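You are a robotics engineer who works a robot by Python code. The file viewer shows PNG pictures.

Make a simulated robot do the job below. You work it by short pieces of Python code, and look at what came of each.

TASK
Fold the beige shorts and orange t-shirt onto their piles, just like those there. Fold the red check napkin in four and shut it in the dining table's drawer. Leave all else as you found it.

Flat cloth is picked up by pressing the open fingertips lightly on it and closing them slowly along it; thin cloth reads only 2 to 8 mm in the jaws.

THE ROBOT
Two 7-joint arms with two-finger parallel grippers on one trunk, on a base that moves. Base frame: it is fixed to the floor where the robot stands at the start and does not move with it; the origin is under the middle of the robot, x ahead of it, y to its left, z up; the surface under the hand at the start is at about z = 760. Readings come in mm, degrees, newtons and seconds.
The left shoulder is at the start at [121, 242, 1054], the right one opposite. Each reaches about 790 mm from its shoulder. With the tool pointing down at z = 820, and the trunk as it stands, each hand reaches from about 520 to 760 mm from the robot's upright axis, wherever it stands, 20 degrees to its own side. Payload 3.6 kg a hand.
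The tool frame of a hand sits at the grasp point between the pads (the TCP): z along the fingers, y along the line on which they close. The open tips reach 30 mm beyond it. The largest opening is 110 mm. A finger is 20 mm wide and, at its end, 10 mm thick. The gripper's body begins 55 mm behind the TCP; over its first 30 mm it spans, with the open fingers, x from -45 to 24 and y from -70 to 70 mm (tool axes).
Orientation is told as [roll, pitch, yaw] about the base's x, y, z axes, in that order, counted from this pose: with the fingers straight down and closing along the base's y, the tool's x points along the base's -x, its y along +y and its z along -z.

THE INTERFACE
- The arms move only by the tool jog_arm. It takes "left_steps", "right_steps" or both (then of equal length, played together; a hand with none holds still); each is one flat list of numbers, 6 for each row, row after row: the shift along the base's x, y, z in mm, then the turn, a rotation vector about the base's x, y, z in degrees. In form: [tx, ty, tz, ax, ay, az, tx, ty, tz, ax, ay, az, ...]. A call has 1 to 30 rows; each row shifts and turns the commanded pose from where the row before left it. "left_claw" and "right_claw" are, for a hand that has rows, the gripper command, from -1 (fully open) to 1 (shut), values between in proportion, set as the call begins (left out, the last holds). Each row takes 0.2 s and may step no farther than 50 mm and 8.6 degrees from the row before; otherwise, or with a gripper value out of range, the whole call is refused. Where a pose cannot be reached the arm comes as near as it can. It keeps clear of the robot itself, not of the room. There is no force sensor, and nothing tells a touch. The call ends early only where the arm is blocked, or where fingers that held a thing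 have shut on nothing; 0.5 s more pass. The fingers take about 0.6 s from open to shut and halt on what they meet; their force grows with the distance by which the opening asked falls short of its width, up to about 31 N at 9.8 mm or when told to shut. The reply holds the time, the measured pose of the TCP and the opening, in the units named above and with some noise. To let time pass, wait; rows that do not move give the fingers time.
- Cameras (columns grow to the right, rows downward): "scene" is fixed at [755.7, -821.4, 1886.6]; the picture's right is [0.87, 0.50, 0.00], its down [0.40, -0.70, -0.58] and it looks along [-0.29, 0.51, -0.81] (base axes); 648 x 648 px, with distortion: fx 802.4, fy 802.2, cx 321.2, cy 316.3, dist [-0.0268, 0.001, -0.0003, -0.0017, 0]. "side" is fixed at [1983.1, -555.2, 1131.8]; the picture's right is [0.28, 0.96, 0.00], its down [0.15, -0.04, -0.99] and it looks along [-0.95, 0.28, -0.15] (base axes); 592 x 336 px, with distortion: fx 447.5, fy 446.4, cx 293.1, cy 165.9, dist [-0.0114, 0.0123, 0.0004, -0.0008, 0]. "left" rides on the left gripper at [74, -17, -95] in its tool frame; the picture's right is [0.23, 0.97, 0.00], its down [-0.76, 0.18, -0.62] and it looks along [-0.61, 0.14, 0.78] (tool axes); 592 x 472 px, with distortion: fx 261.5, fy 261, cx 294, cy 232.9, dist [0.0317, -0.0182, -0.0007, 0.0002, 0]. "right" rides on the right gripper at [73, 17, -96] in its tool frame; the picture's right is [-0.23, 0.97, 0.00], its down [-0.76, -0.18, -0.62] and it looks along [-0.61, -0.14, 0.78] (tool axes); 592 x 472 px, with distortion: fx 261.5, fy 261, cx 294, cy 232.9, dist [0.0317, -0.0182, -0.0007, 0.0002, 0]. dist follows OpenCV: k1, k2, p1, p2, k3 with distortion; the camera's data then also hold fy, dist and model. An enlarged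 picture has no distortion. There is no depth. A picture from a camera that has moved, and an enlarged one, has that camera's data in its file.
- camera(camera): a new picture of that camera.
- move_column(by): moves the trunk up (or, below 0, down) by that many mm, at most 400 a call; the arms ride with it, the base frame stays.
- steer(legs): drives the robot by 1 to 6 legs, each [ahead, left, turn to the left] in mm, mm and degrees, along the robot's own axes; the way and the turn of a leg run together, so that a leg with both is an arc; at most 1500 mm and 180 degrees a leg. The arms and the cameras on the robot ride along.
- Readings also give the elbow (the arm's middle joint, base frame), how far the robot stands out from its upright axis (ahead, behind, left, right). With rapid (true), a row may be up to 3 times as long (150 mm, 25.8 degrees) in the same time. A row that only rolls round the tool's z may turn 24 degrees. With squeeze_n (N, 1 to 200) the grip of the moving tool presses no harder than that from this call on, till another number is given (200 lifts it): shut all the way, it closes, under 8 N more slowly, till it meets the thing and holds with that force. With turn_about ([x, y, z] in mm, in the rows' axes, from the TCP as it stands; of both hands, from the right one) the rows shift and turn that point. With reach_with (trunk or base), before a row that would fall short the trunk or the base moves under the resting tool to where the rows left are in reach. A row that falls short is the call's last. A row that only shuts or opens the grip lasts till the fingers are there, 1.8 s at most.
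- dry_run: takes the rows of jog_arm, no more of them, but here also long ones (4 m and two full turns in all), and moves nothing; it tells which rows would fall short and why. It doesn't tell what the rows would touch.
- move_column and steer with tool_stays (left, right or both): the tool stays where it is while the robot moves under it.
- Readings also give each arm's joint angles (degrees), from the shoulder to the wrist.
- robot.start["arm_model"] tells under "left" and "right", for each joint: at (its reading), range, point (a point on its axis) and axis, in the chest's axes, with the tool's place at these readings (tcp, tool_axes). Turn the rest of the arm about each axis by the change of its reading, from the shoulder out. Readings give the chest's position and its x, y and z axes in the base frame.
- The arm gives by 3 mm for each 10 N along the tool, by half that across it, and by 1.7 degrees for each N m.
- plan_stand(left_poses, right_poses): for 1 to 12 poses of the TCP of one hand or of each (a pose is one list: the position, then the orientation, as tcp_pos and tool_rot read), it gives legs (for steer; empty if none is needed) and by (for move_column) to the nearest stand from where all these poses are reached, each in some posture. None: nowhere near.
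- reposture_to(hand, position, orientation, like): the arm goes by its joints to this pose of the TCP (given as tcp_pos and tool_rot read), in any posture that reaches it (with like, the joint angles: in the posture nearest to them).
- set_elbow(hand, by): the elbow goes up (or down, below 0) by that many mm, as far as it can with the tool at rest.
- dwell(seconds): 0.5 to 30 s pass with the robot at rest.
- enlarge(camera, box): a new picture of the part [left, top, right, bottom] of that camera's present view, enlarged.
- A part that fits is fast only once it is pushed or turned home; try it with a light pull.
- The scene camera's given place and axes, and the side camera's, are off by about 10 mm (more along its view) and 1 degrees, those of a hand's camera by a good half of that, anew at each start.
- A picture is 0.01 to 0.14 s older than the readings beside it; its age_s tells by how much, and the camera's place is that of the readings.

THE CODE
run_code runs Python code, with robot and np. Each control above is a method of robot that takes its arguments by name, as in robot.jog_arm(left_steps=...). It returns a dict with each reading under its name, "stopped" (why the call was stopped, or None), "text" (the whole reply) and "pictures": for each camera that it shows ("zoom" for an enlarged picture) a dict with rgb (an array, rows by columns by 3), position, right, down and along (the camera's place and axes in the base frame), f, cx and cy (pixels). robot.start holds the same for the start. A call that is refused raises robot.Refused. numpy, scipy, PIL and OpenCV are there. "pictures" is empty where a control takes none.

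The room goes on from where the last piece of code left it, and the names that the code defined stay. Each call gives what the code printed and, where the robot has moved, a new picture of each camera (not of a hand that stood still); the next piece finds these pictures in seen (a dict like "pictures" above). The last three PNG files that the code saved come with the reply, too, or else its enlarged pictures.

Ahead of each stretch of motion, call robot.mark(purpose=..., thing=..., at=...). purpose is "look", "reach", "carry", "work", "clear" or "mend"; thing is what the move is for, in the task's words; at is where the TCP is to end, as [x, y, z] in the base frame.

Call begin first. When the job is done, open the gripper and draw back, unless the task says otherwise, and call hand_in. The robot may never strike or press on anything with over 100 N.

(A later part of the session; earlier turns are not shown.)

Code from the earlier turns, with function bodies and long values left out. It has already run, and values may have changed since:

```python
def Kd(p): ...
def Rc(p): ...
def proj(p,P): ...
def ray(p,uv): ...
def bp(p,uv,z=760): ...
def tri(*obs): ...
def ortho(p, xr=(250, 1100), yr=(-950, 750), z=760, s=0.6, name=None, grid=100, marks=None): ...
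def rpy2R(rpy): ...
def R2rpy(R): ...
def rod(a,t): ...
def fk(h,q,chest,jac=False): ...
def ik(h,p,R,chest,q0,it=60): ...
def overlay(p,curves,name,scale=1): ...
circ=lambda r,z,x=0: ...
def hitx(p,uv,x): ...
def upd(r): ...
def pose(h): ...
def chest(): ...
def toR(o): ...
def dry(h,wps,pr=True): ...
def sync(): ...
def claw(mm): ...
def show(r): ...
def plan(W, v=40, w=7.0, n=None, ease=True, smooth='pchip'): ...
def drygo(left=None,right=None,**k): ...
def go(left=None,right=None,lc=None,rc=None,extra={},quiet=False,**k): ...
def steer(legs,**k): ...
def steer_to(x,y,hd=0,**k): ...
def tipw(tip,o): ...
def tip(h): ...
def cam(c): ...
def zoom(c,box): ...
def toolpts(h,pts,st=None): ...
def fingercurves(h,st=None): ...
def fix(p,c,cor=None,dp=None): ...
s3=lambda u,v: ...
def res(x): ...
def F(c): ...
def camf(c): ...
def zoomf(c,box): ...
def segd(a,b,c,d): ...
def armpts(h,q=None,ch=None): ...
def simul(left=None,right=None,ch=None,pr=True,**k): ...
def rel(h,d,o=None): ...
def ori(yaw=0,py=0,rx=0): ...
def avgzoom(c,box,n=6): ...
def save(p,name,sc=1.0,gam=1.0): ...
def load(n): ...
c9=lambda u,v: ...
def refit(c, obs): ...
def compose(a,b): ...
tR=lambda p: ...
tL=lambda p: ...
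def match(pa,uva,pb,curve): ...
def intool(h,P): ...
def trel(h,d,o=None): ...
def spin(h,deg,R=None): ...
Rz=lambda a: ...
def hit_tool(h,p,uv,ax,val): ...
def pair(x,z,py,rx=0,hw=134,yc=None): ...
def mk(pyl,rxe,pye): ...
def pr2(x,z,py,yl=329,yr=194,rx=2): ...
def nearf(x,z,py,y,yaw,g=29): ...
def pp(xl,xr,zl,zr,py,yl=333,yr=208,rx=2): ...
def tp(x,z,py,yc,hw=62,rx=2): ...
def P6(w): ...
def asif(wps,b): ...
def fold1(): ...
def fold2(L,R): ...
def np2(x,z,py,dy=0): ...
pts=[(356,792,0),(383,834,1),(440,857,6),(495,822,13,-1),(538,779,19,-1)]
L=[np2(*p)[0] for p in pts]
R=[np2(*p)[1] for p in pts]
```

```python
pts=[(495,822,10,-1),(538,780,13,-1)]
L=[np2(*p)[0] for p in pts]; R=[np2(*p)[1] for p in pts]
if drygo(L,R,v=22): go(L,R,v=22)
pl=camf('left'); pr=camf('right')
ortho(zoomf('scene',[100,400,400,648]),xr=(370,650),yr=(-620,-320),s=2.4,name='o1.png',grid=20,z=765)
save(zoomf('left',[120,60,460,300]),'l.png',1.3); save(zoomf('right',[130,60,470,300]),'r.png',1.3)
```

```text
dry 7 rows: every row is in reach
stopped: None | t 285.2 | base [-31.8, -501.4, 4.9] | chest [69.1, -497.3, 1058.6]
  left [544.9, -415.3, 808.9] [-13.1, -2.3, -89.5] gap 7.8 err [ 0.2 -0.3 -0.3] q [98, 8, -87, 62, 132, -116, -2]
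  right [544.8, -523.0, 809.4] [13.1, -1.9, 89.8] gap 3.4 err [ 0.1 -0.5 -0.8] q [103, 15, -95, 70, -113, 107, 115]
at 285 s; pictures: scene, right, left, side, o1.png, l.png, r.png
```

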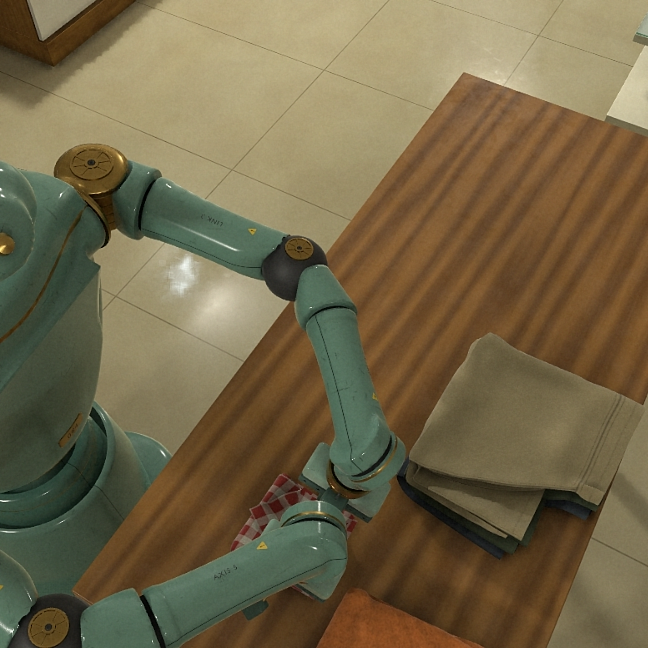

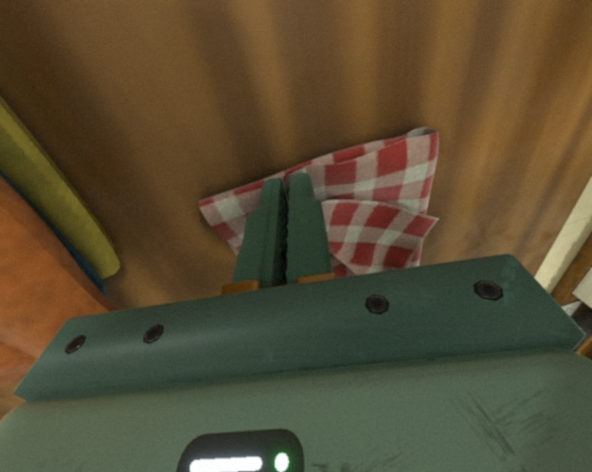

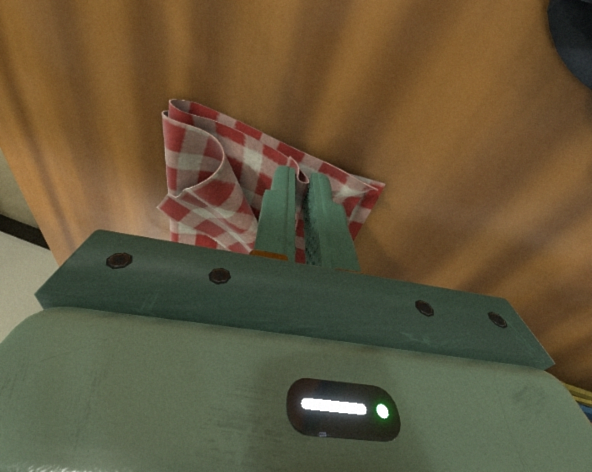

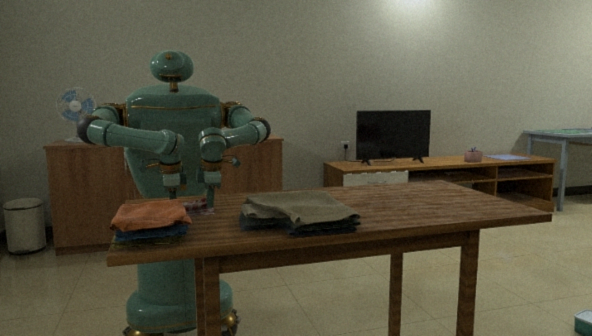

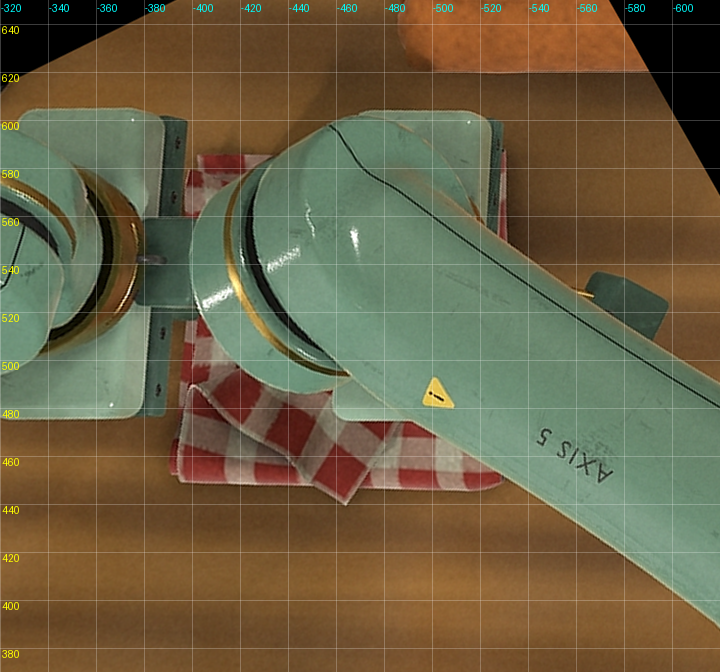

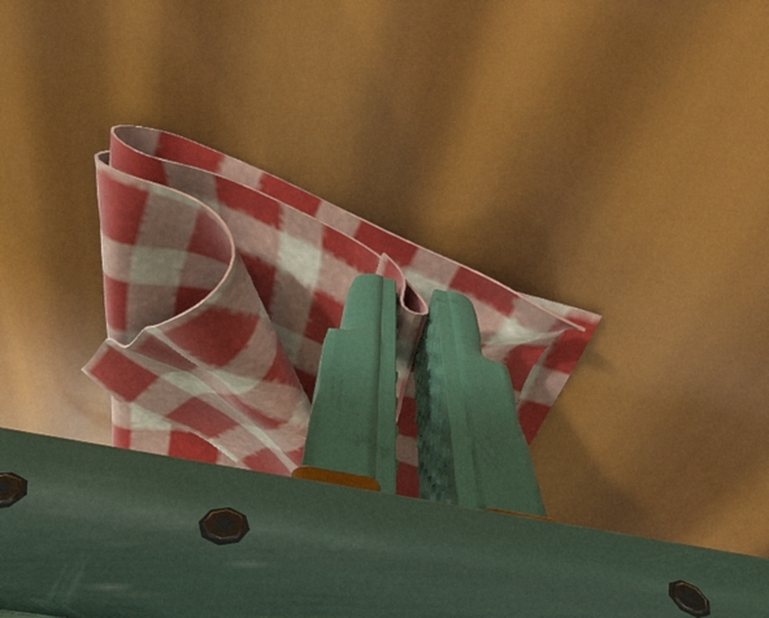

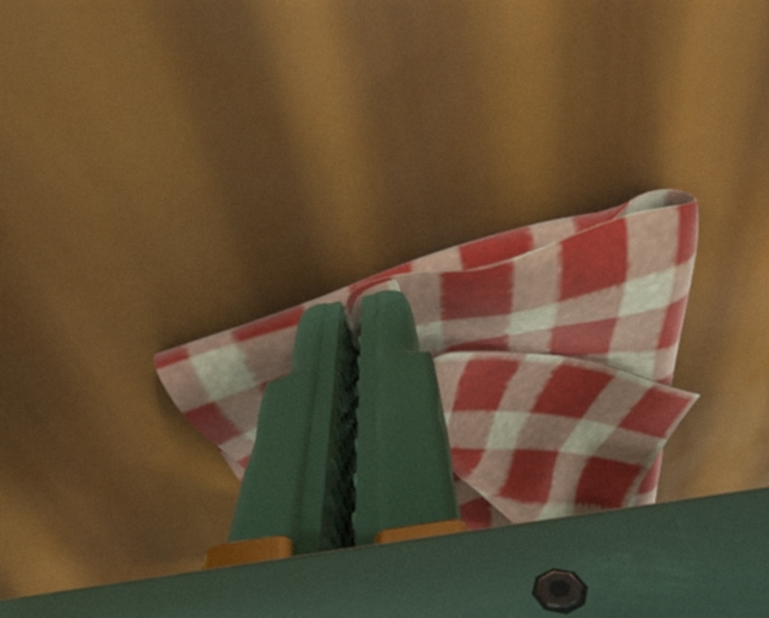

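```python
robot.mark(purpose='clear',thing='red check napkin',at=[560,-415,812])
w=np2(556,782,6,-1)
if drygo([w[0]],[w[1]],n=3): go([w[0]],[w[1]],lc=40,rc=40,n=3,ease=False)
pl=camf('left'); pr=camf('right')
zl=zoomf('left',[100,40,460,300]); zr=zoomf('right',[130,40,490,300])
save(zl,'l.png',1.5); save(zr,'r.png',1.5)
```

```text
dry 3 rows: every row is in reach
stopped: None | t 286.4 | base [-31.8, -501.4, 4.9] | chest [69.1, -497.3, 1058.6]
  left [559.7, -415.6, 811.8] [-6.1, -2.1, -89.8] gap 39.9 err [ 0.6 -0.6 -0. ] q [98, 10, -86, 65, 124, -111, -3]
  right [559.3, -522.4, 812.1] [5.8, -2.0, 89.9] gap 40.5 err [ 0.2  0.1 -0.7] q [103, 16, -94, 74, -118, 102, 120]
at 286 s; pictures: scene, right, left, side, l.png, r.png
```

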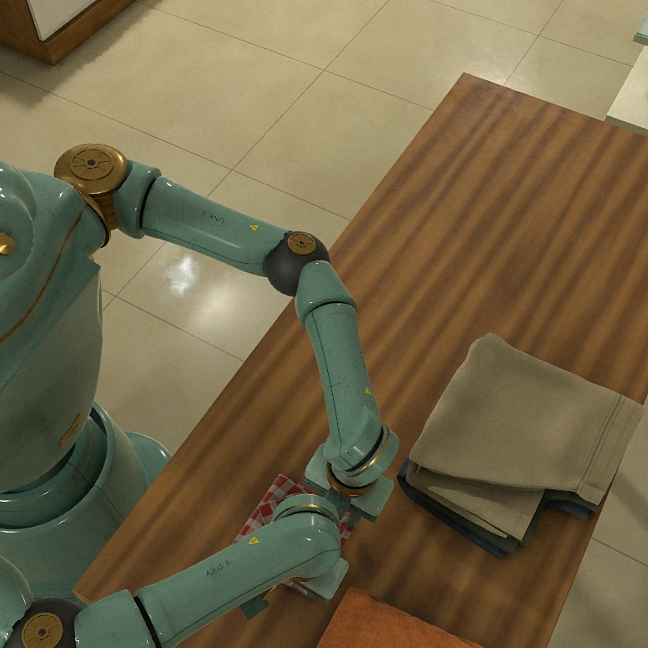

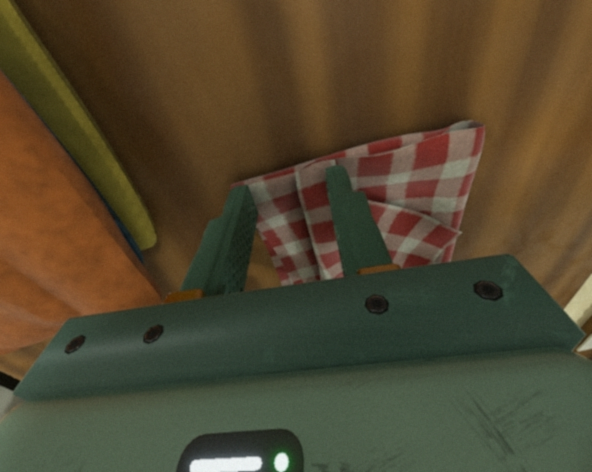

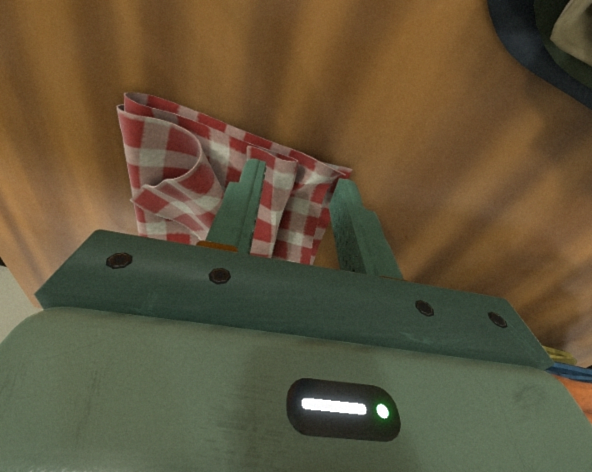

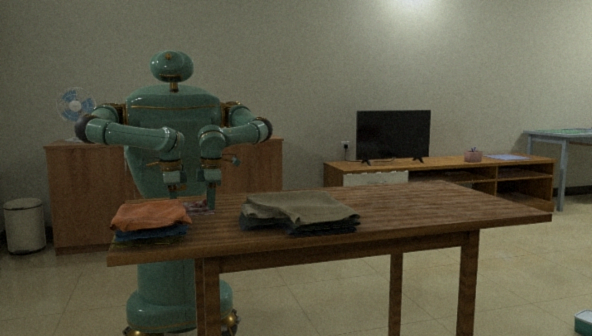

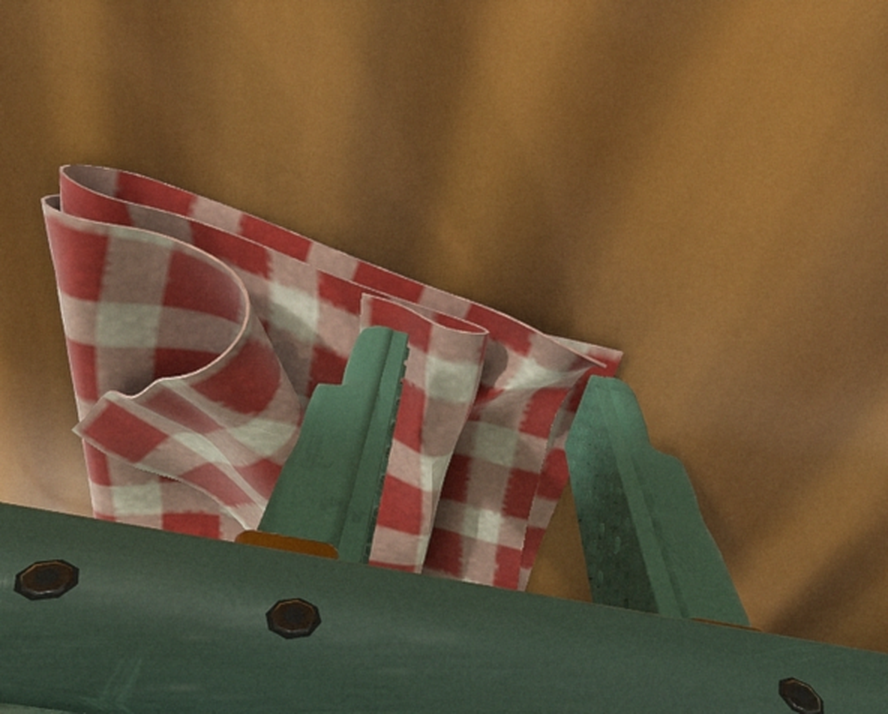

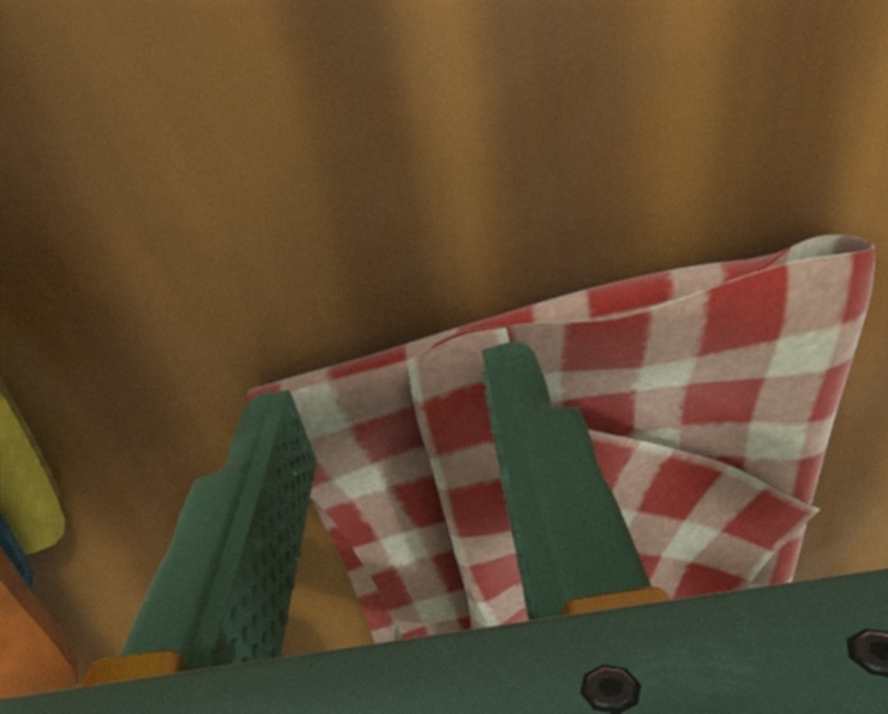

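```python
ps=avgzoom('side',[160,180,230,225],4); save(ps,'s.png',1.8)
pc=avgzoom('scene',[220,460,360,600],2); save(pc,'c.png',1.2)
print('dog-ear tip',tri((zl,np.array([73,431])/1.5),(zr,np.array([819,510])/1.5)))
for z in (770,778,786):
    print(z,'L flap corner',bp(zl,np.array([[362,295],[488,330]])/1.5,z).round(),'R',bp(zr,np.array([[508,329],[410,362]])/1.5,z).round())
```

```text
dog-ear tip (array([ 455.75647259, -459.92152962,  783.32471041]), [1.5341733452268687, 1.534173345226826])
770 L flap corner [[ 524. -409.  770.]
 [ 553. -409.  770.]] R [[ 527. -526.  770.]
 [ 550. -524.  770.]]
778 L flap corner [[ 525. -405.  778.]
 [ 553. -406.  778.]] R [[ 529. -530.  778.]
 [ 550. -528.  778.]]
786 L flap corner [[ 527. -402.  786.]
 [ 553. -402.  786.]] R [[ 530. -534.  786.]
 [ 550. -532.  786.]]
at 286 s; pictures: s.png, c.png
```

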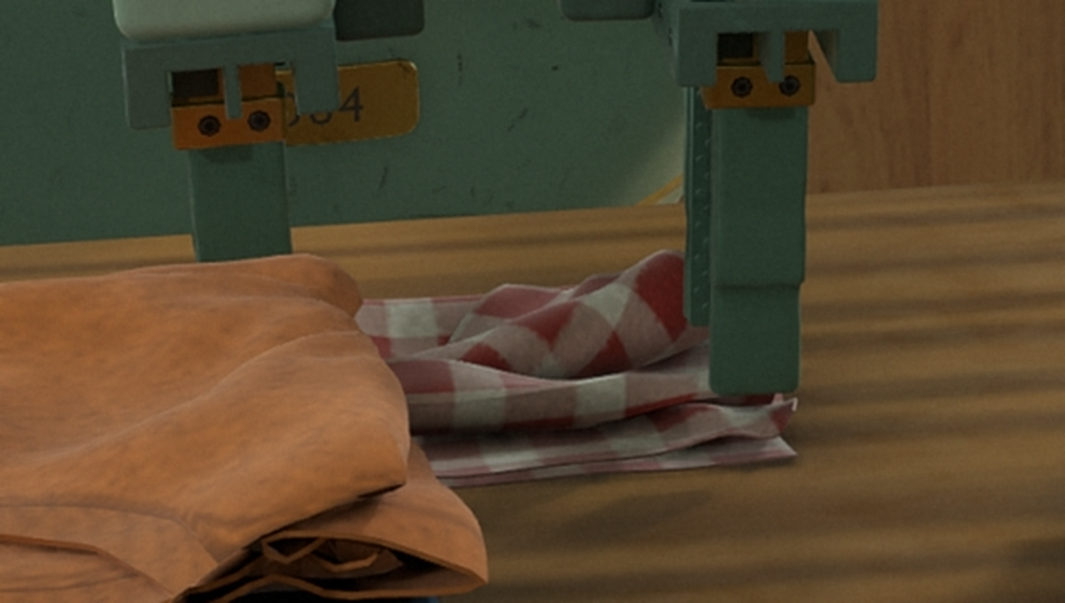

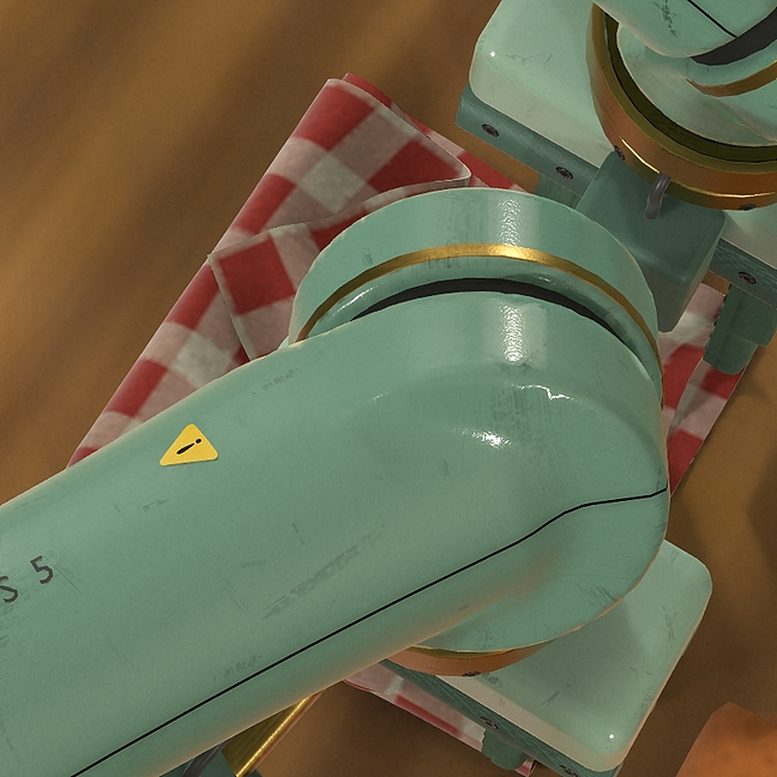

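```python
def nf(x,z,py,y,yaw,g,rx):
    a=np.radians(-py); return tipw([x+g*np.cos(a),y,z+g*np.sin(a)],ori(yaw,py,rx))
g=8+5
L=[nf(537,773,-2,-415,-90,g,-2),nf(560,771.5,-8,-415,-90,g,-2),nf(584,772.5,-14,-415,-90,g,-2),nf(588,800,-14,-414,-90,g,-2)]
R=[nf(537,776,-2,-521,90,g,2),nf(560,774,-8,-521,90,g,2),nf(583,775,-14,-521,90,g,2),nf(584,802,-14,-523,90,g,2)]
print([np.round(w[0]) for w in L]); simul(L,R,v=10)
if drygo(L,R,v=10):
    robot.mark(purpose='mend',thing='red check napkin: stroke the edge flat',at=[594,-414,832])
    go(L,R,lc=16,rc=16,v=10,w=3)
zl=zoomf('left',[60,20,460,300]); zr=zoomf('right',[130,20,530,300])
save(zl,'l.png',1.5); save(zr,'r.png',1.5)
ps=avgzoom('side',[160,180,230,225],3); save(ps,'s.png',1.6)
```

```text
[array([ 549., -414.,  803.]), array([ 569., -414.,  803.]), array([ 589., -414.,  805.]), array([ 593., -413.,  832.])]
[(108, [0, 0]), (108, [0, 0]), (108, [0, 0]), (108, [0, 0]), (108, [0, 0]), (108, [0, 0]), (108, [0, 0]), (109, [0, 0]), (110, [0, 0]), (111, [0, 0])] [ 99.  15. -85.  77. 101. -99.  -2.] [ 106.   20.  -95.   85. -131.   93.  133.] elbows [ 368. -179. 1013.] [ 417. -790. 1045.]
dry 10 rows: every row is in reach
stopped: None | t 288.9 | base [-31.8, -501.4, 4.9] | chest [69.0, -497.3, 1058.6]
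  left [594.2, -413.3, 831.7] [13.8, -2.0, -90.4] gap 16.0 err [ 0.8 -0.3 -0.5] q [98, 14, -84, 77, 101, -100, -2]
  right [589.5, -525.0, 833.4] [-14.0, -2.0, 90.5] gap 16.4 err [ 0.1 -1.  -0.8] q [105, 20, -94, 85, -132, 94, 133]
at 289 s; pictures: scene, right, left, side, l.png, r.png, s.png
```

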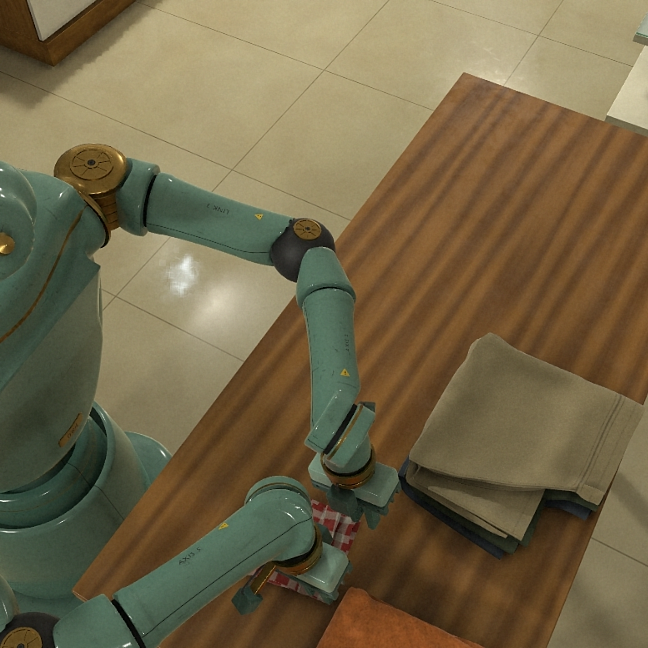

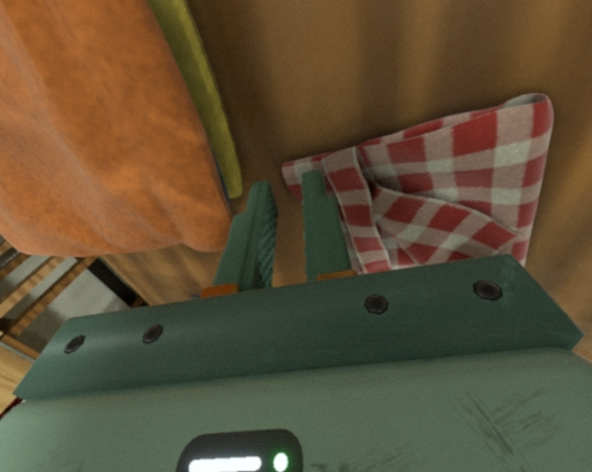

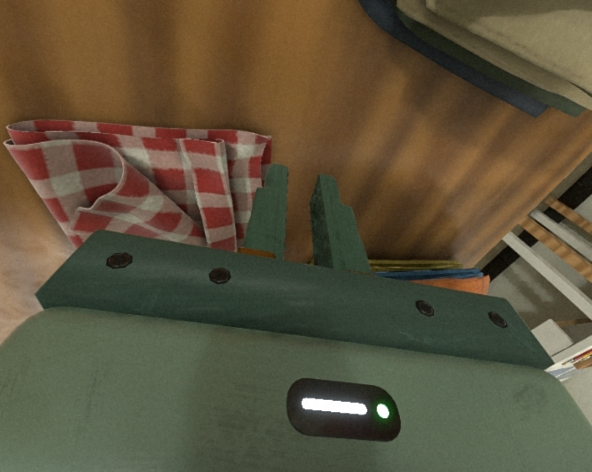

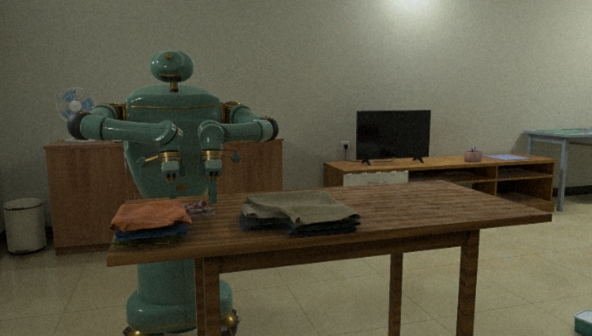

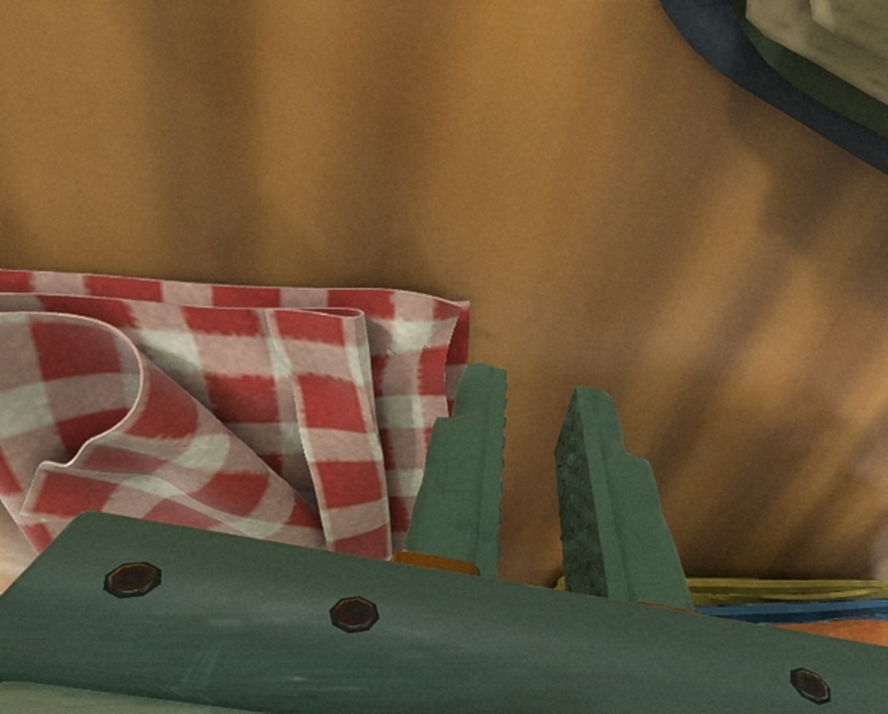

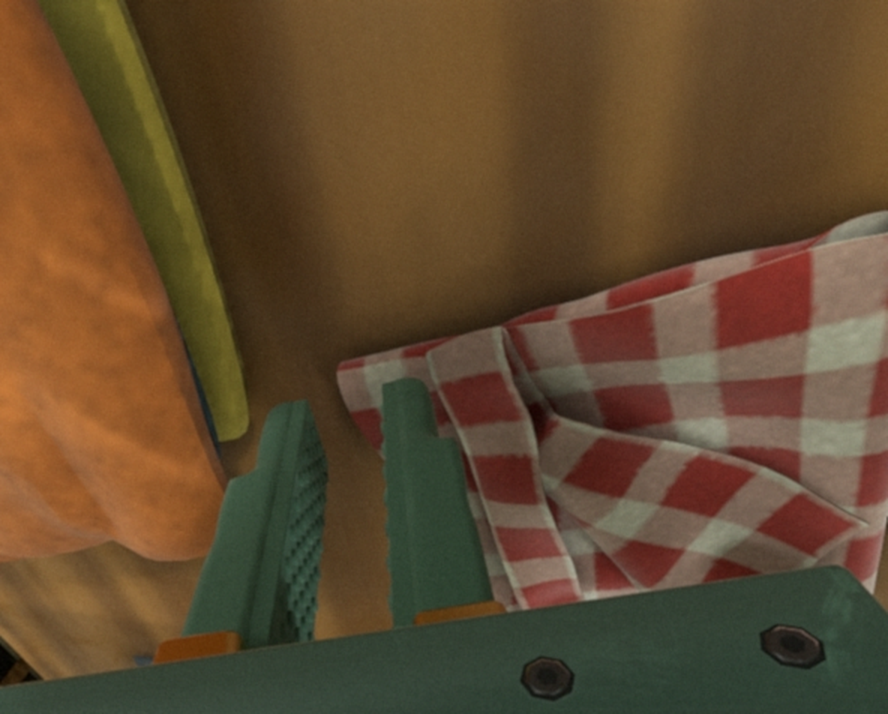

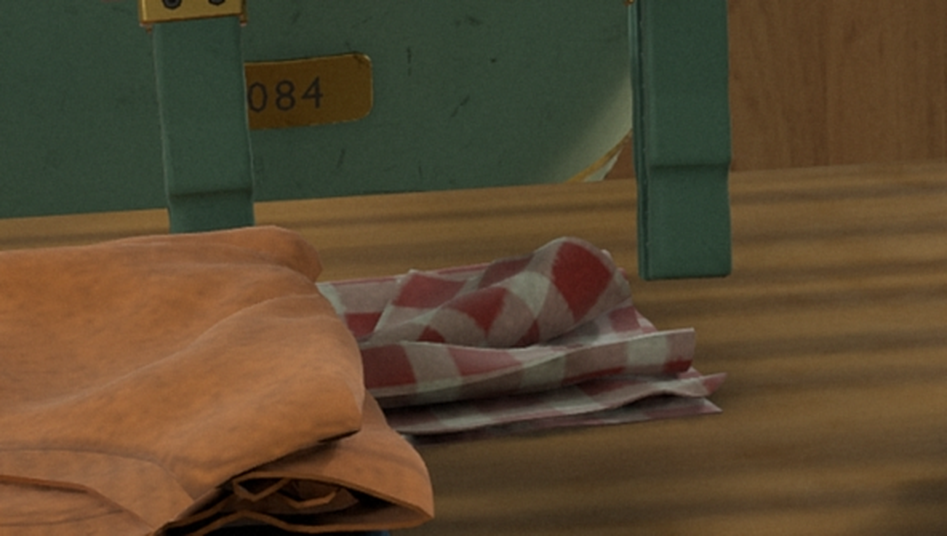

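```python
zl=zoomf('left',[0,90,300,260]); zr=zoomf('right',[270,70,570,290])
ortho(zl,xr=(430,620),yr=(-560,-370),s=4.5,name='l.png',grid=10,z=775)
ortho(zr,xr=(430,620),yr=(-560,-370),s=4.5,name='r.png',grid=10,z=775)
save(zl,'l2.png',1.7)
```

```text
at 289 s; pictures: l.png, r.png, l2.png
```

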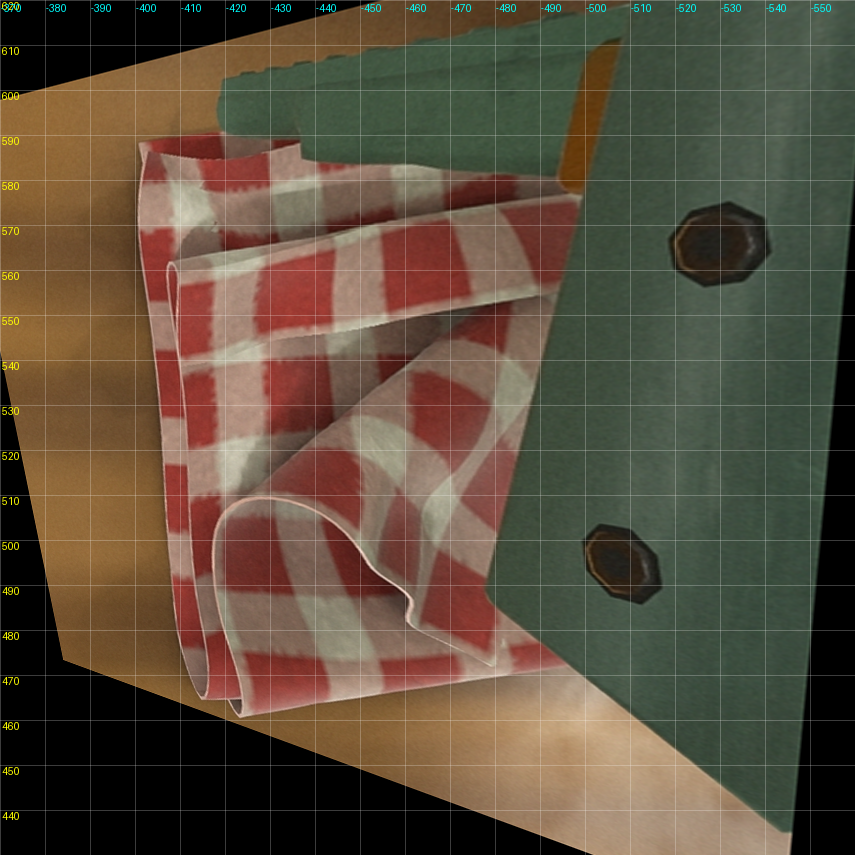

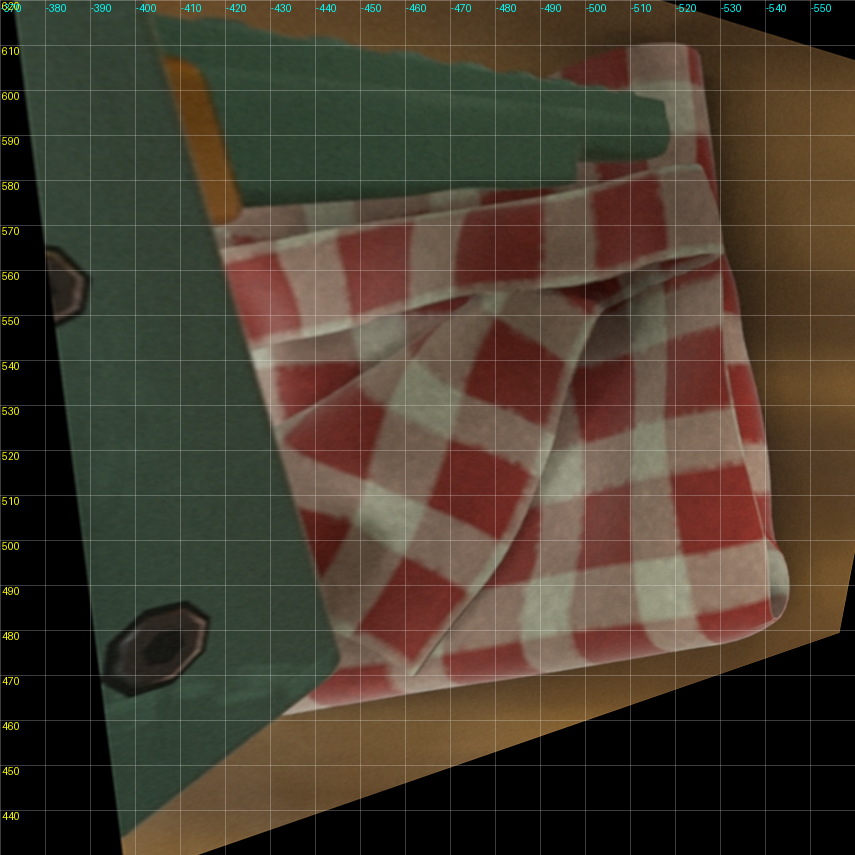

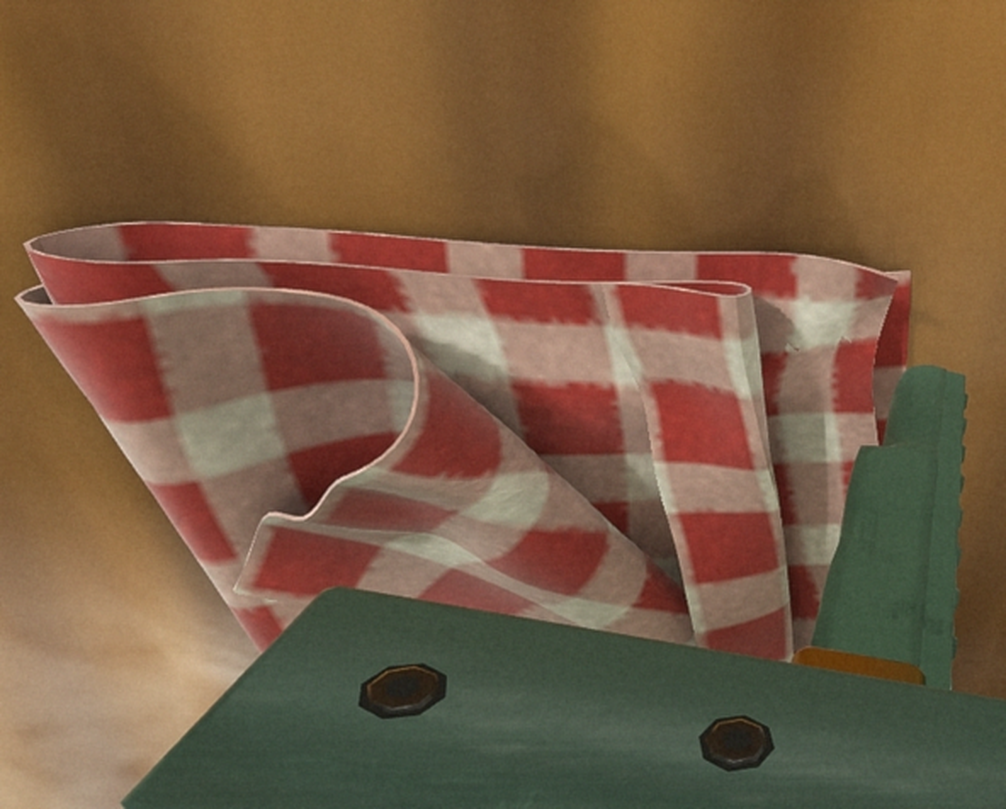

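```python
oL=ori(-79,-1.5,-2); oR=ori(101,-1.5,2)
L=[tipw([560,-417,806],ori(-84,-7,-2)),tipw([536,-420,792],oL),tipw([530,-421,779],oL),tipw([530,-421,762],oL)]
R=[tipw([565,-523,806],ori(96,-7,2)),tipw([546,-523,793],oR),tipw([543,-523,781],oR),tipw([543,-523,764.5],oR)]
simul(L,R,v=16)
if drygo(L,R,v=16):
    robot.mark(purpose='mend',thing='red check napkin: open the turned-back edge',at=[530,-420,793])
    go(L[:3],R[:3],lc=0,rc=0,v=16)
zl=zoomf('left',[130,70,430,290]); zr=zoomf('right',[170,70,470,290])
save(zl,'l.png',1.5); save(zr,'r.png',1.5)
```

```text
[(111, [0, 0]), (109, [0, 0]), (108, [0, 0]), (106, [0, 0]), (105, [0, 0]), (105, [0, 0]), (105, [0, 0])] [  96.   16.  -88.   83.  112. -103.   15.] [ 102.   20.  -96.   85. -123.   96.  121.] elbows [ 364. -173.  999.] [ 416. -790. 1026.]
dry 7 rows: every row is in reach
stopped: None | t 290.5 | base [-31.8, -501.4, 4.9] | chest [69.0, -497.4, 1058.6]
  left [529.0, -420.4, 808.7] [1.2, -2.5, -78.8] gap 0.0 err [-0.2 -0.4 -0.3] q [98, 16, -88, 84, 114, -104, 16]
  right [542.1, -524.5, 810.1] [-1.9, -1.8, 101.1] gap 0.0 err [-0.1 -0.5 -0.9] q [104, 20, -95, 86, -123, 97, 121]
at 290 s; pictures: scene, right, left, side, l.png, r.png
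```

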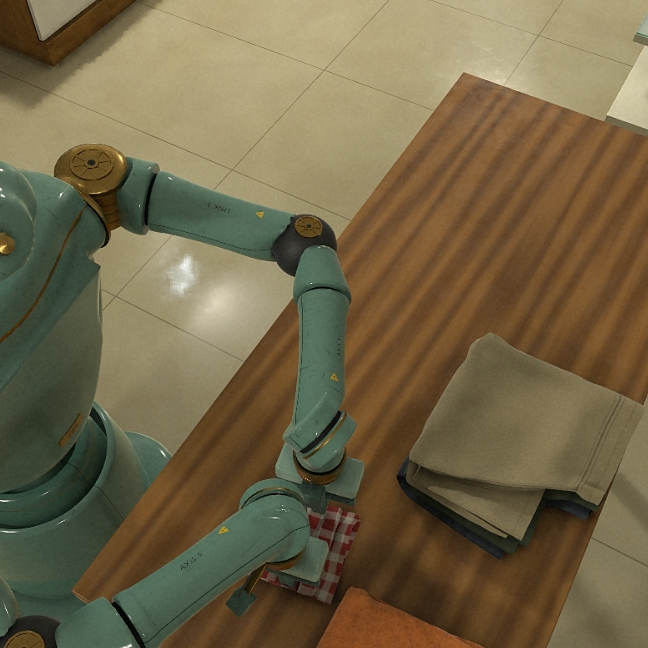

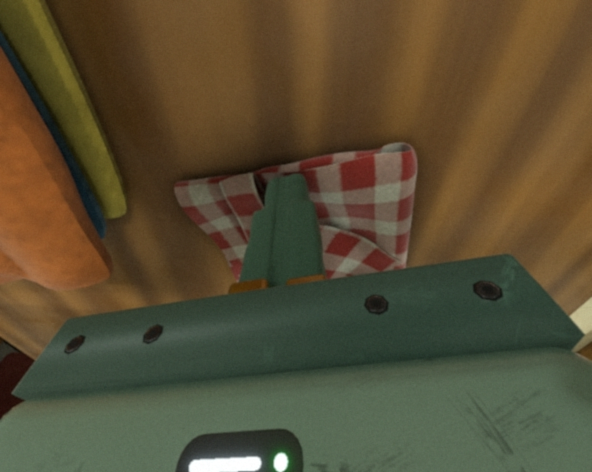

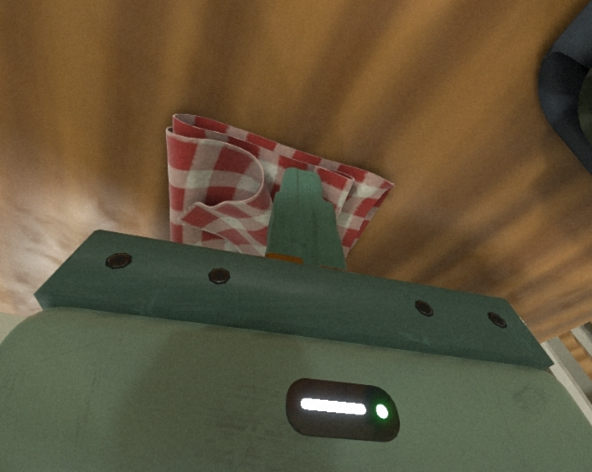

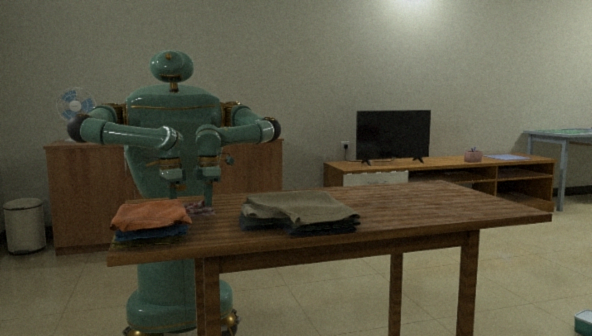

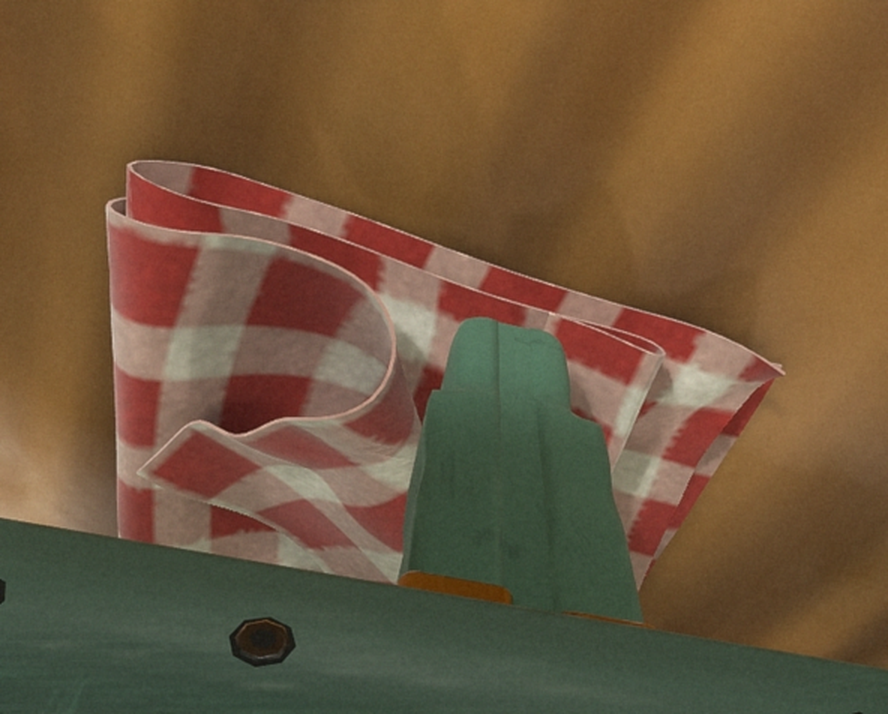

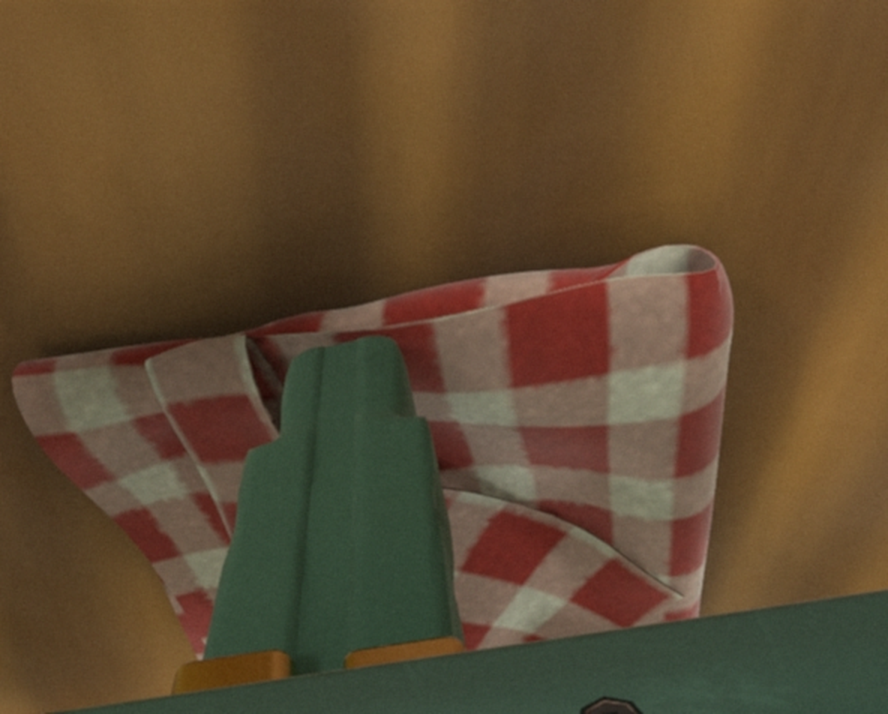

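```python
for d in (33,38):
    print(d,'L edge',hit_tool('left',zl,np.array([548,313])/1.5,2,d).round(1),'loop',hit_tool('left',zl,np.array([397,345])/1.5,2,d-16).round(1),'R edge',hit_tool('right',zr,np.array([246,336])/1.5,2,d).round(1),hit_tool('right',zr,np.array([276,430])/1.5,2,d).round(1))
print('finger L',hit_tool('left',zl,np.array([566,350])/1.5,0,10).round(1),hit_tool('left',zl,np.array([497,320])/1.5,0,10).round(1),'finger R',hit_tool('right',zr,np.array([286,375])/1.5,0,10).round(1),hit_tool('right',zr,np.array([324,347])/1.5,0,10).round(1))
```

```text
33 L edge [10.7  7.2 33. ] loop [  6.3 -18.6  17. ] R edge [ 12.4 -16.7  33. ] [ -7.7 -17.4  33. ]
38 L edge [ 8.6  8.1 38. ] loop [  3.7 -18.6  22. ] R edge [ 10.2 -18.1  38. ] [-10.7 -18.8  38. ]
finger L [10.   9.9 21. ] [10.  -2.3 26.9] finger R [10.  -8.9 19.9] [10.  -2.7 27.3]
at 290 s; pictures: none, as the robot has not moved
```

```python
L=[tipw([526.5,-421.5,773],oL),tipw([526.5,-421.5,762],oL)]
R=[tipw([543,-522,775],oR),tipw([543,-522,764.5],oR)]
go(L,R,n=3,ease=False)
go([rel('left',[3,0.6,0])],[rel('right',[3,0.6,0])],lc=24,rc=28,n=2,ease=False)
zl=zoomf('left',[130,70,430,290]); zr=zoomf('right',[170,70,470,290])
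save(zl,'l.png',1.5); save(zr,'r.png',1.5)
ps=avgzoom('side',[160,180,230,225],3); save(ps,'s.png',1.6)
```

```text
stopped: None | t 291.5 | base [-31.8, -501.4, 4.9] | chest [68.4, -497.3, 1058.8]
  left [526.0, -420.6, 794.1] [1.2, -2.5, -78.9] gap 0.0 err [ 0.3 -0.1  2.1] q [96, 16, -88, 84, 112, -102, 16]
  right [542.4, -523.9, 796.1] [-2.0, -1.8, 101.0] gap 0.0 err [ 0.2 -0.9  1.6] q [102, 20, -96, 86, -124, 96, 121]
stopped: None | t 292.3 | base [-31.8, -501.4, 4.9] | chest [67.7, -497.7, 1058.6]
  left [528.1, -420.1, 794.2] [1.0, -2.6, -78.9] gap 24.1 err [-0.6 -0.2  2.2] q [96, 16, -88, 83, 112, -103, 15]
  right [543.9, -523.2, 796.5] [-1.8, -1.8, 101.0] gap 28.1 err [-1.3 -0.8  2. ] q [102, 20, -96, 85, -123, 96, 120]
at 292 s; pictures: scene, right, left, side, l.png, r.png, s.png
```

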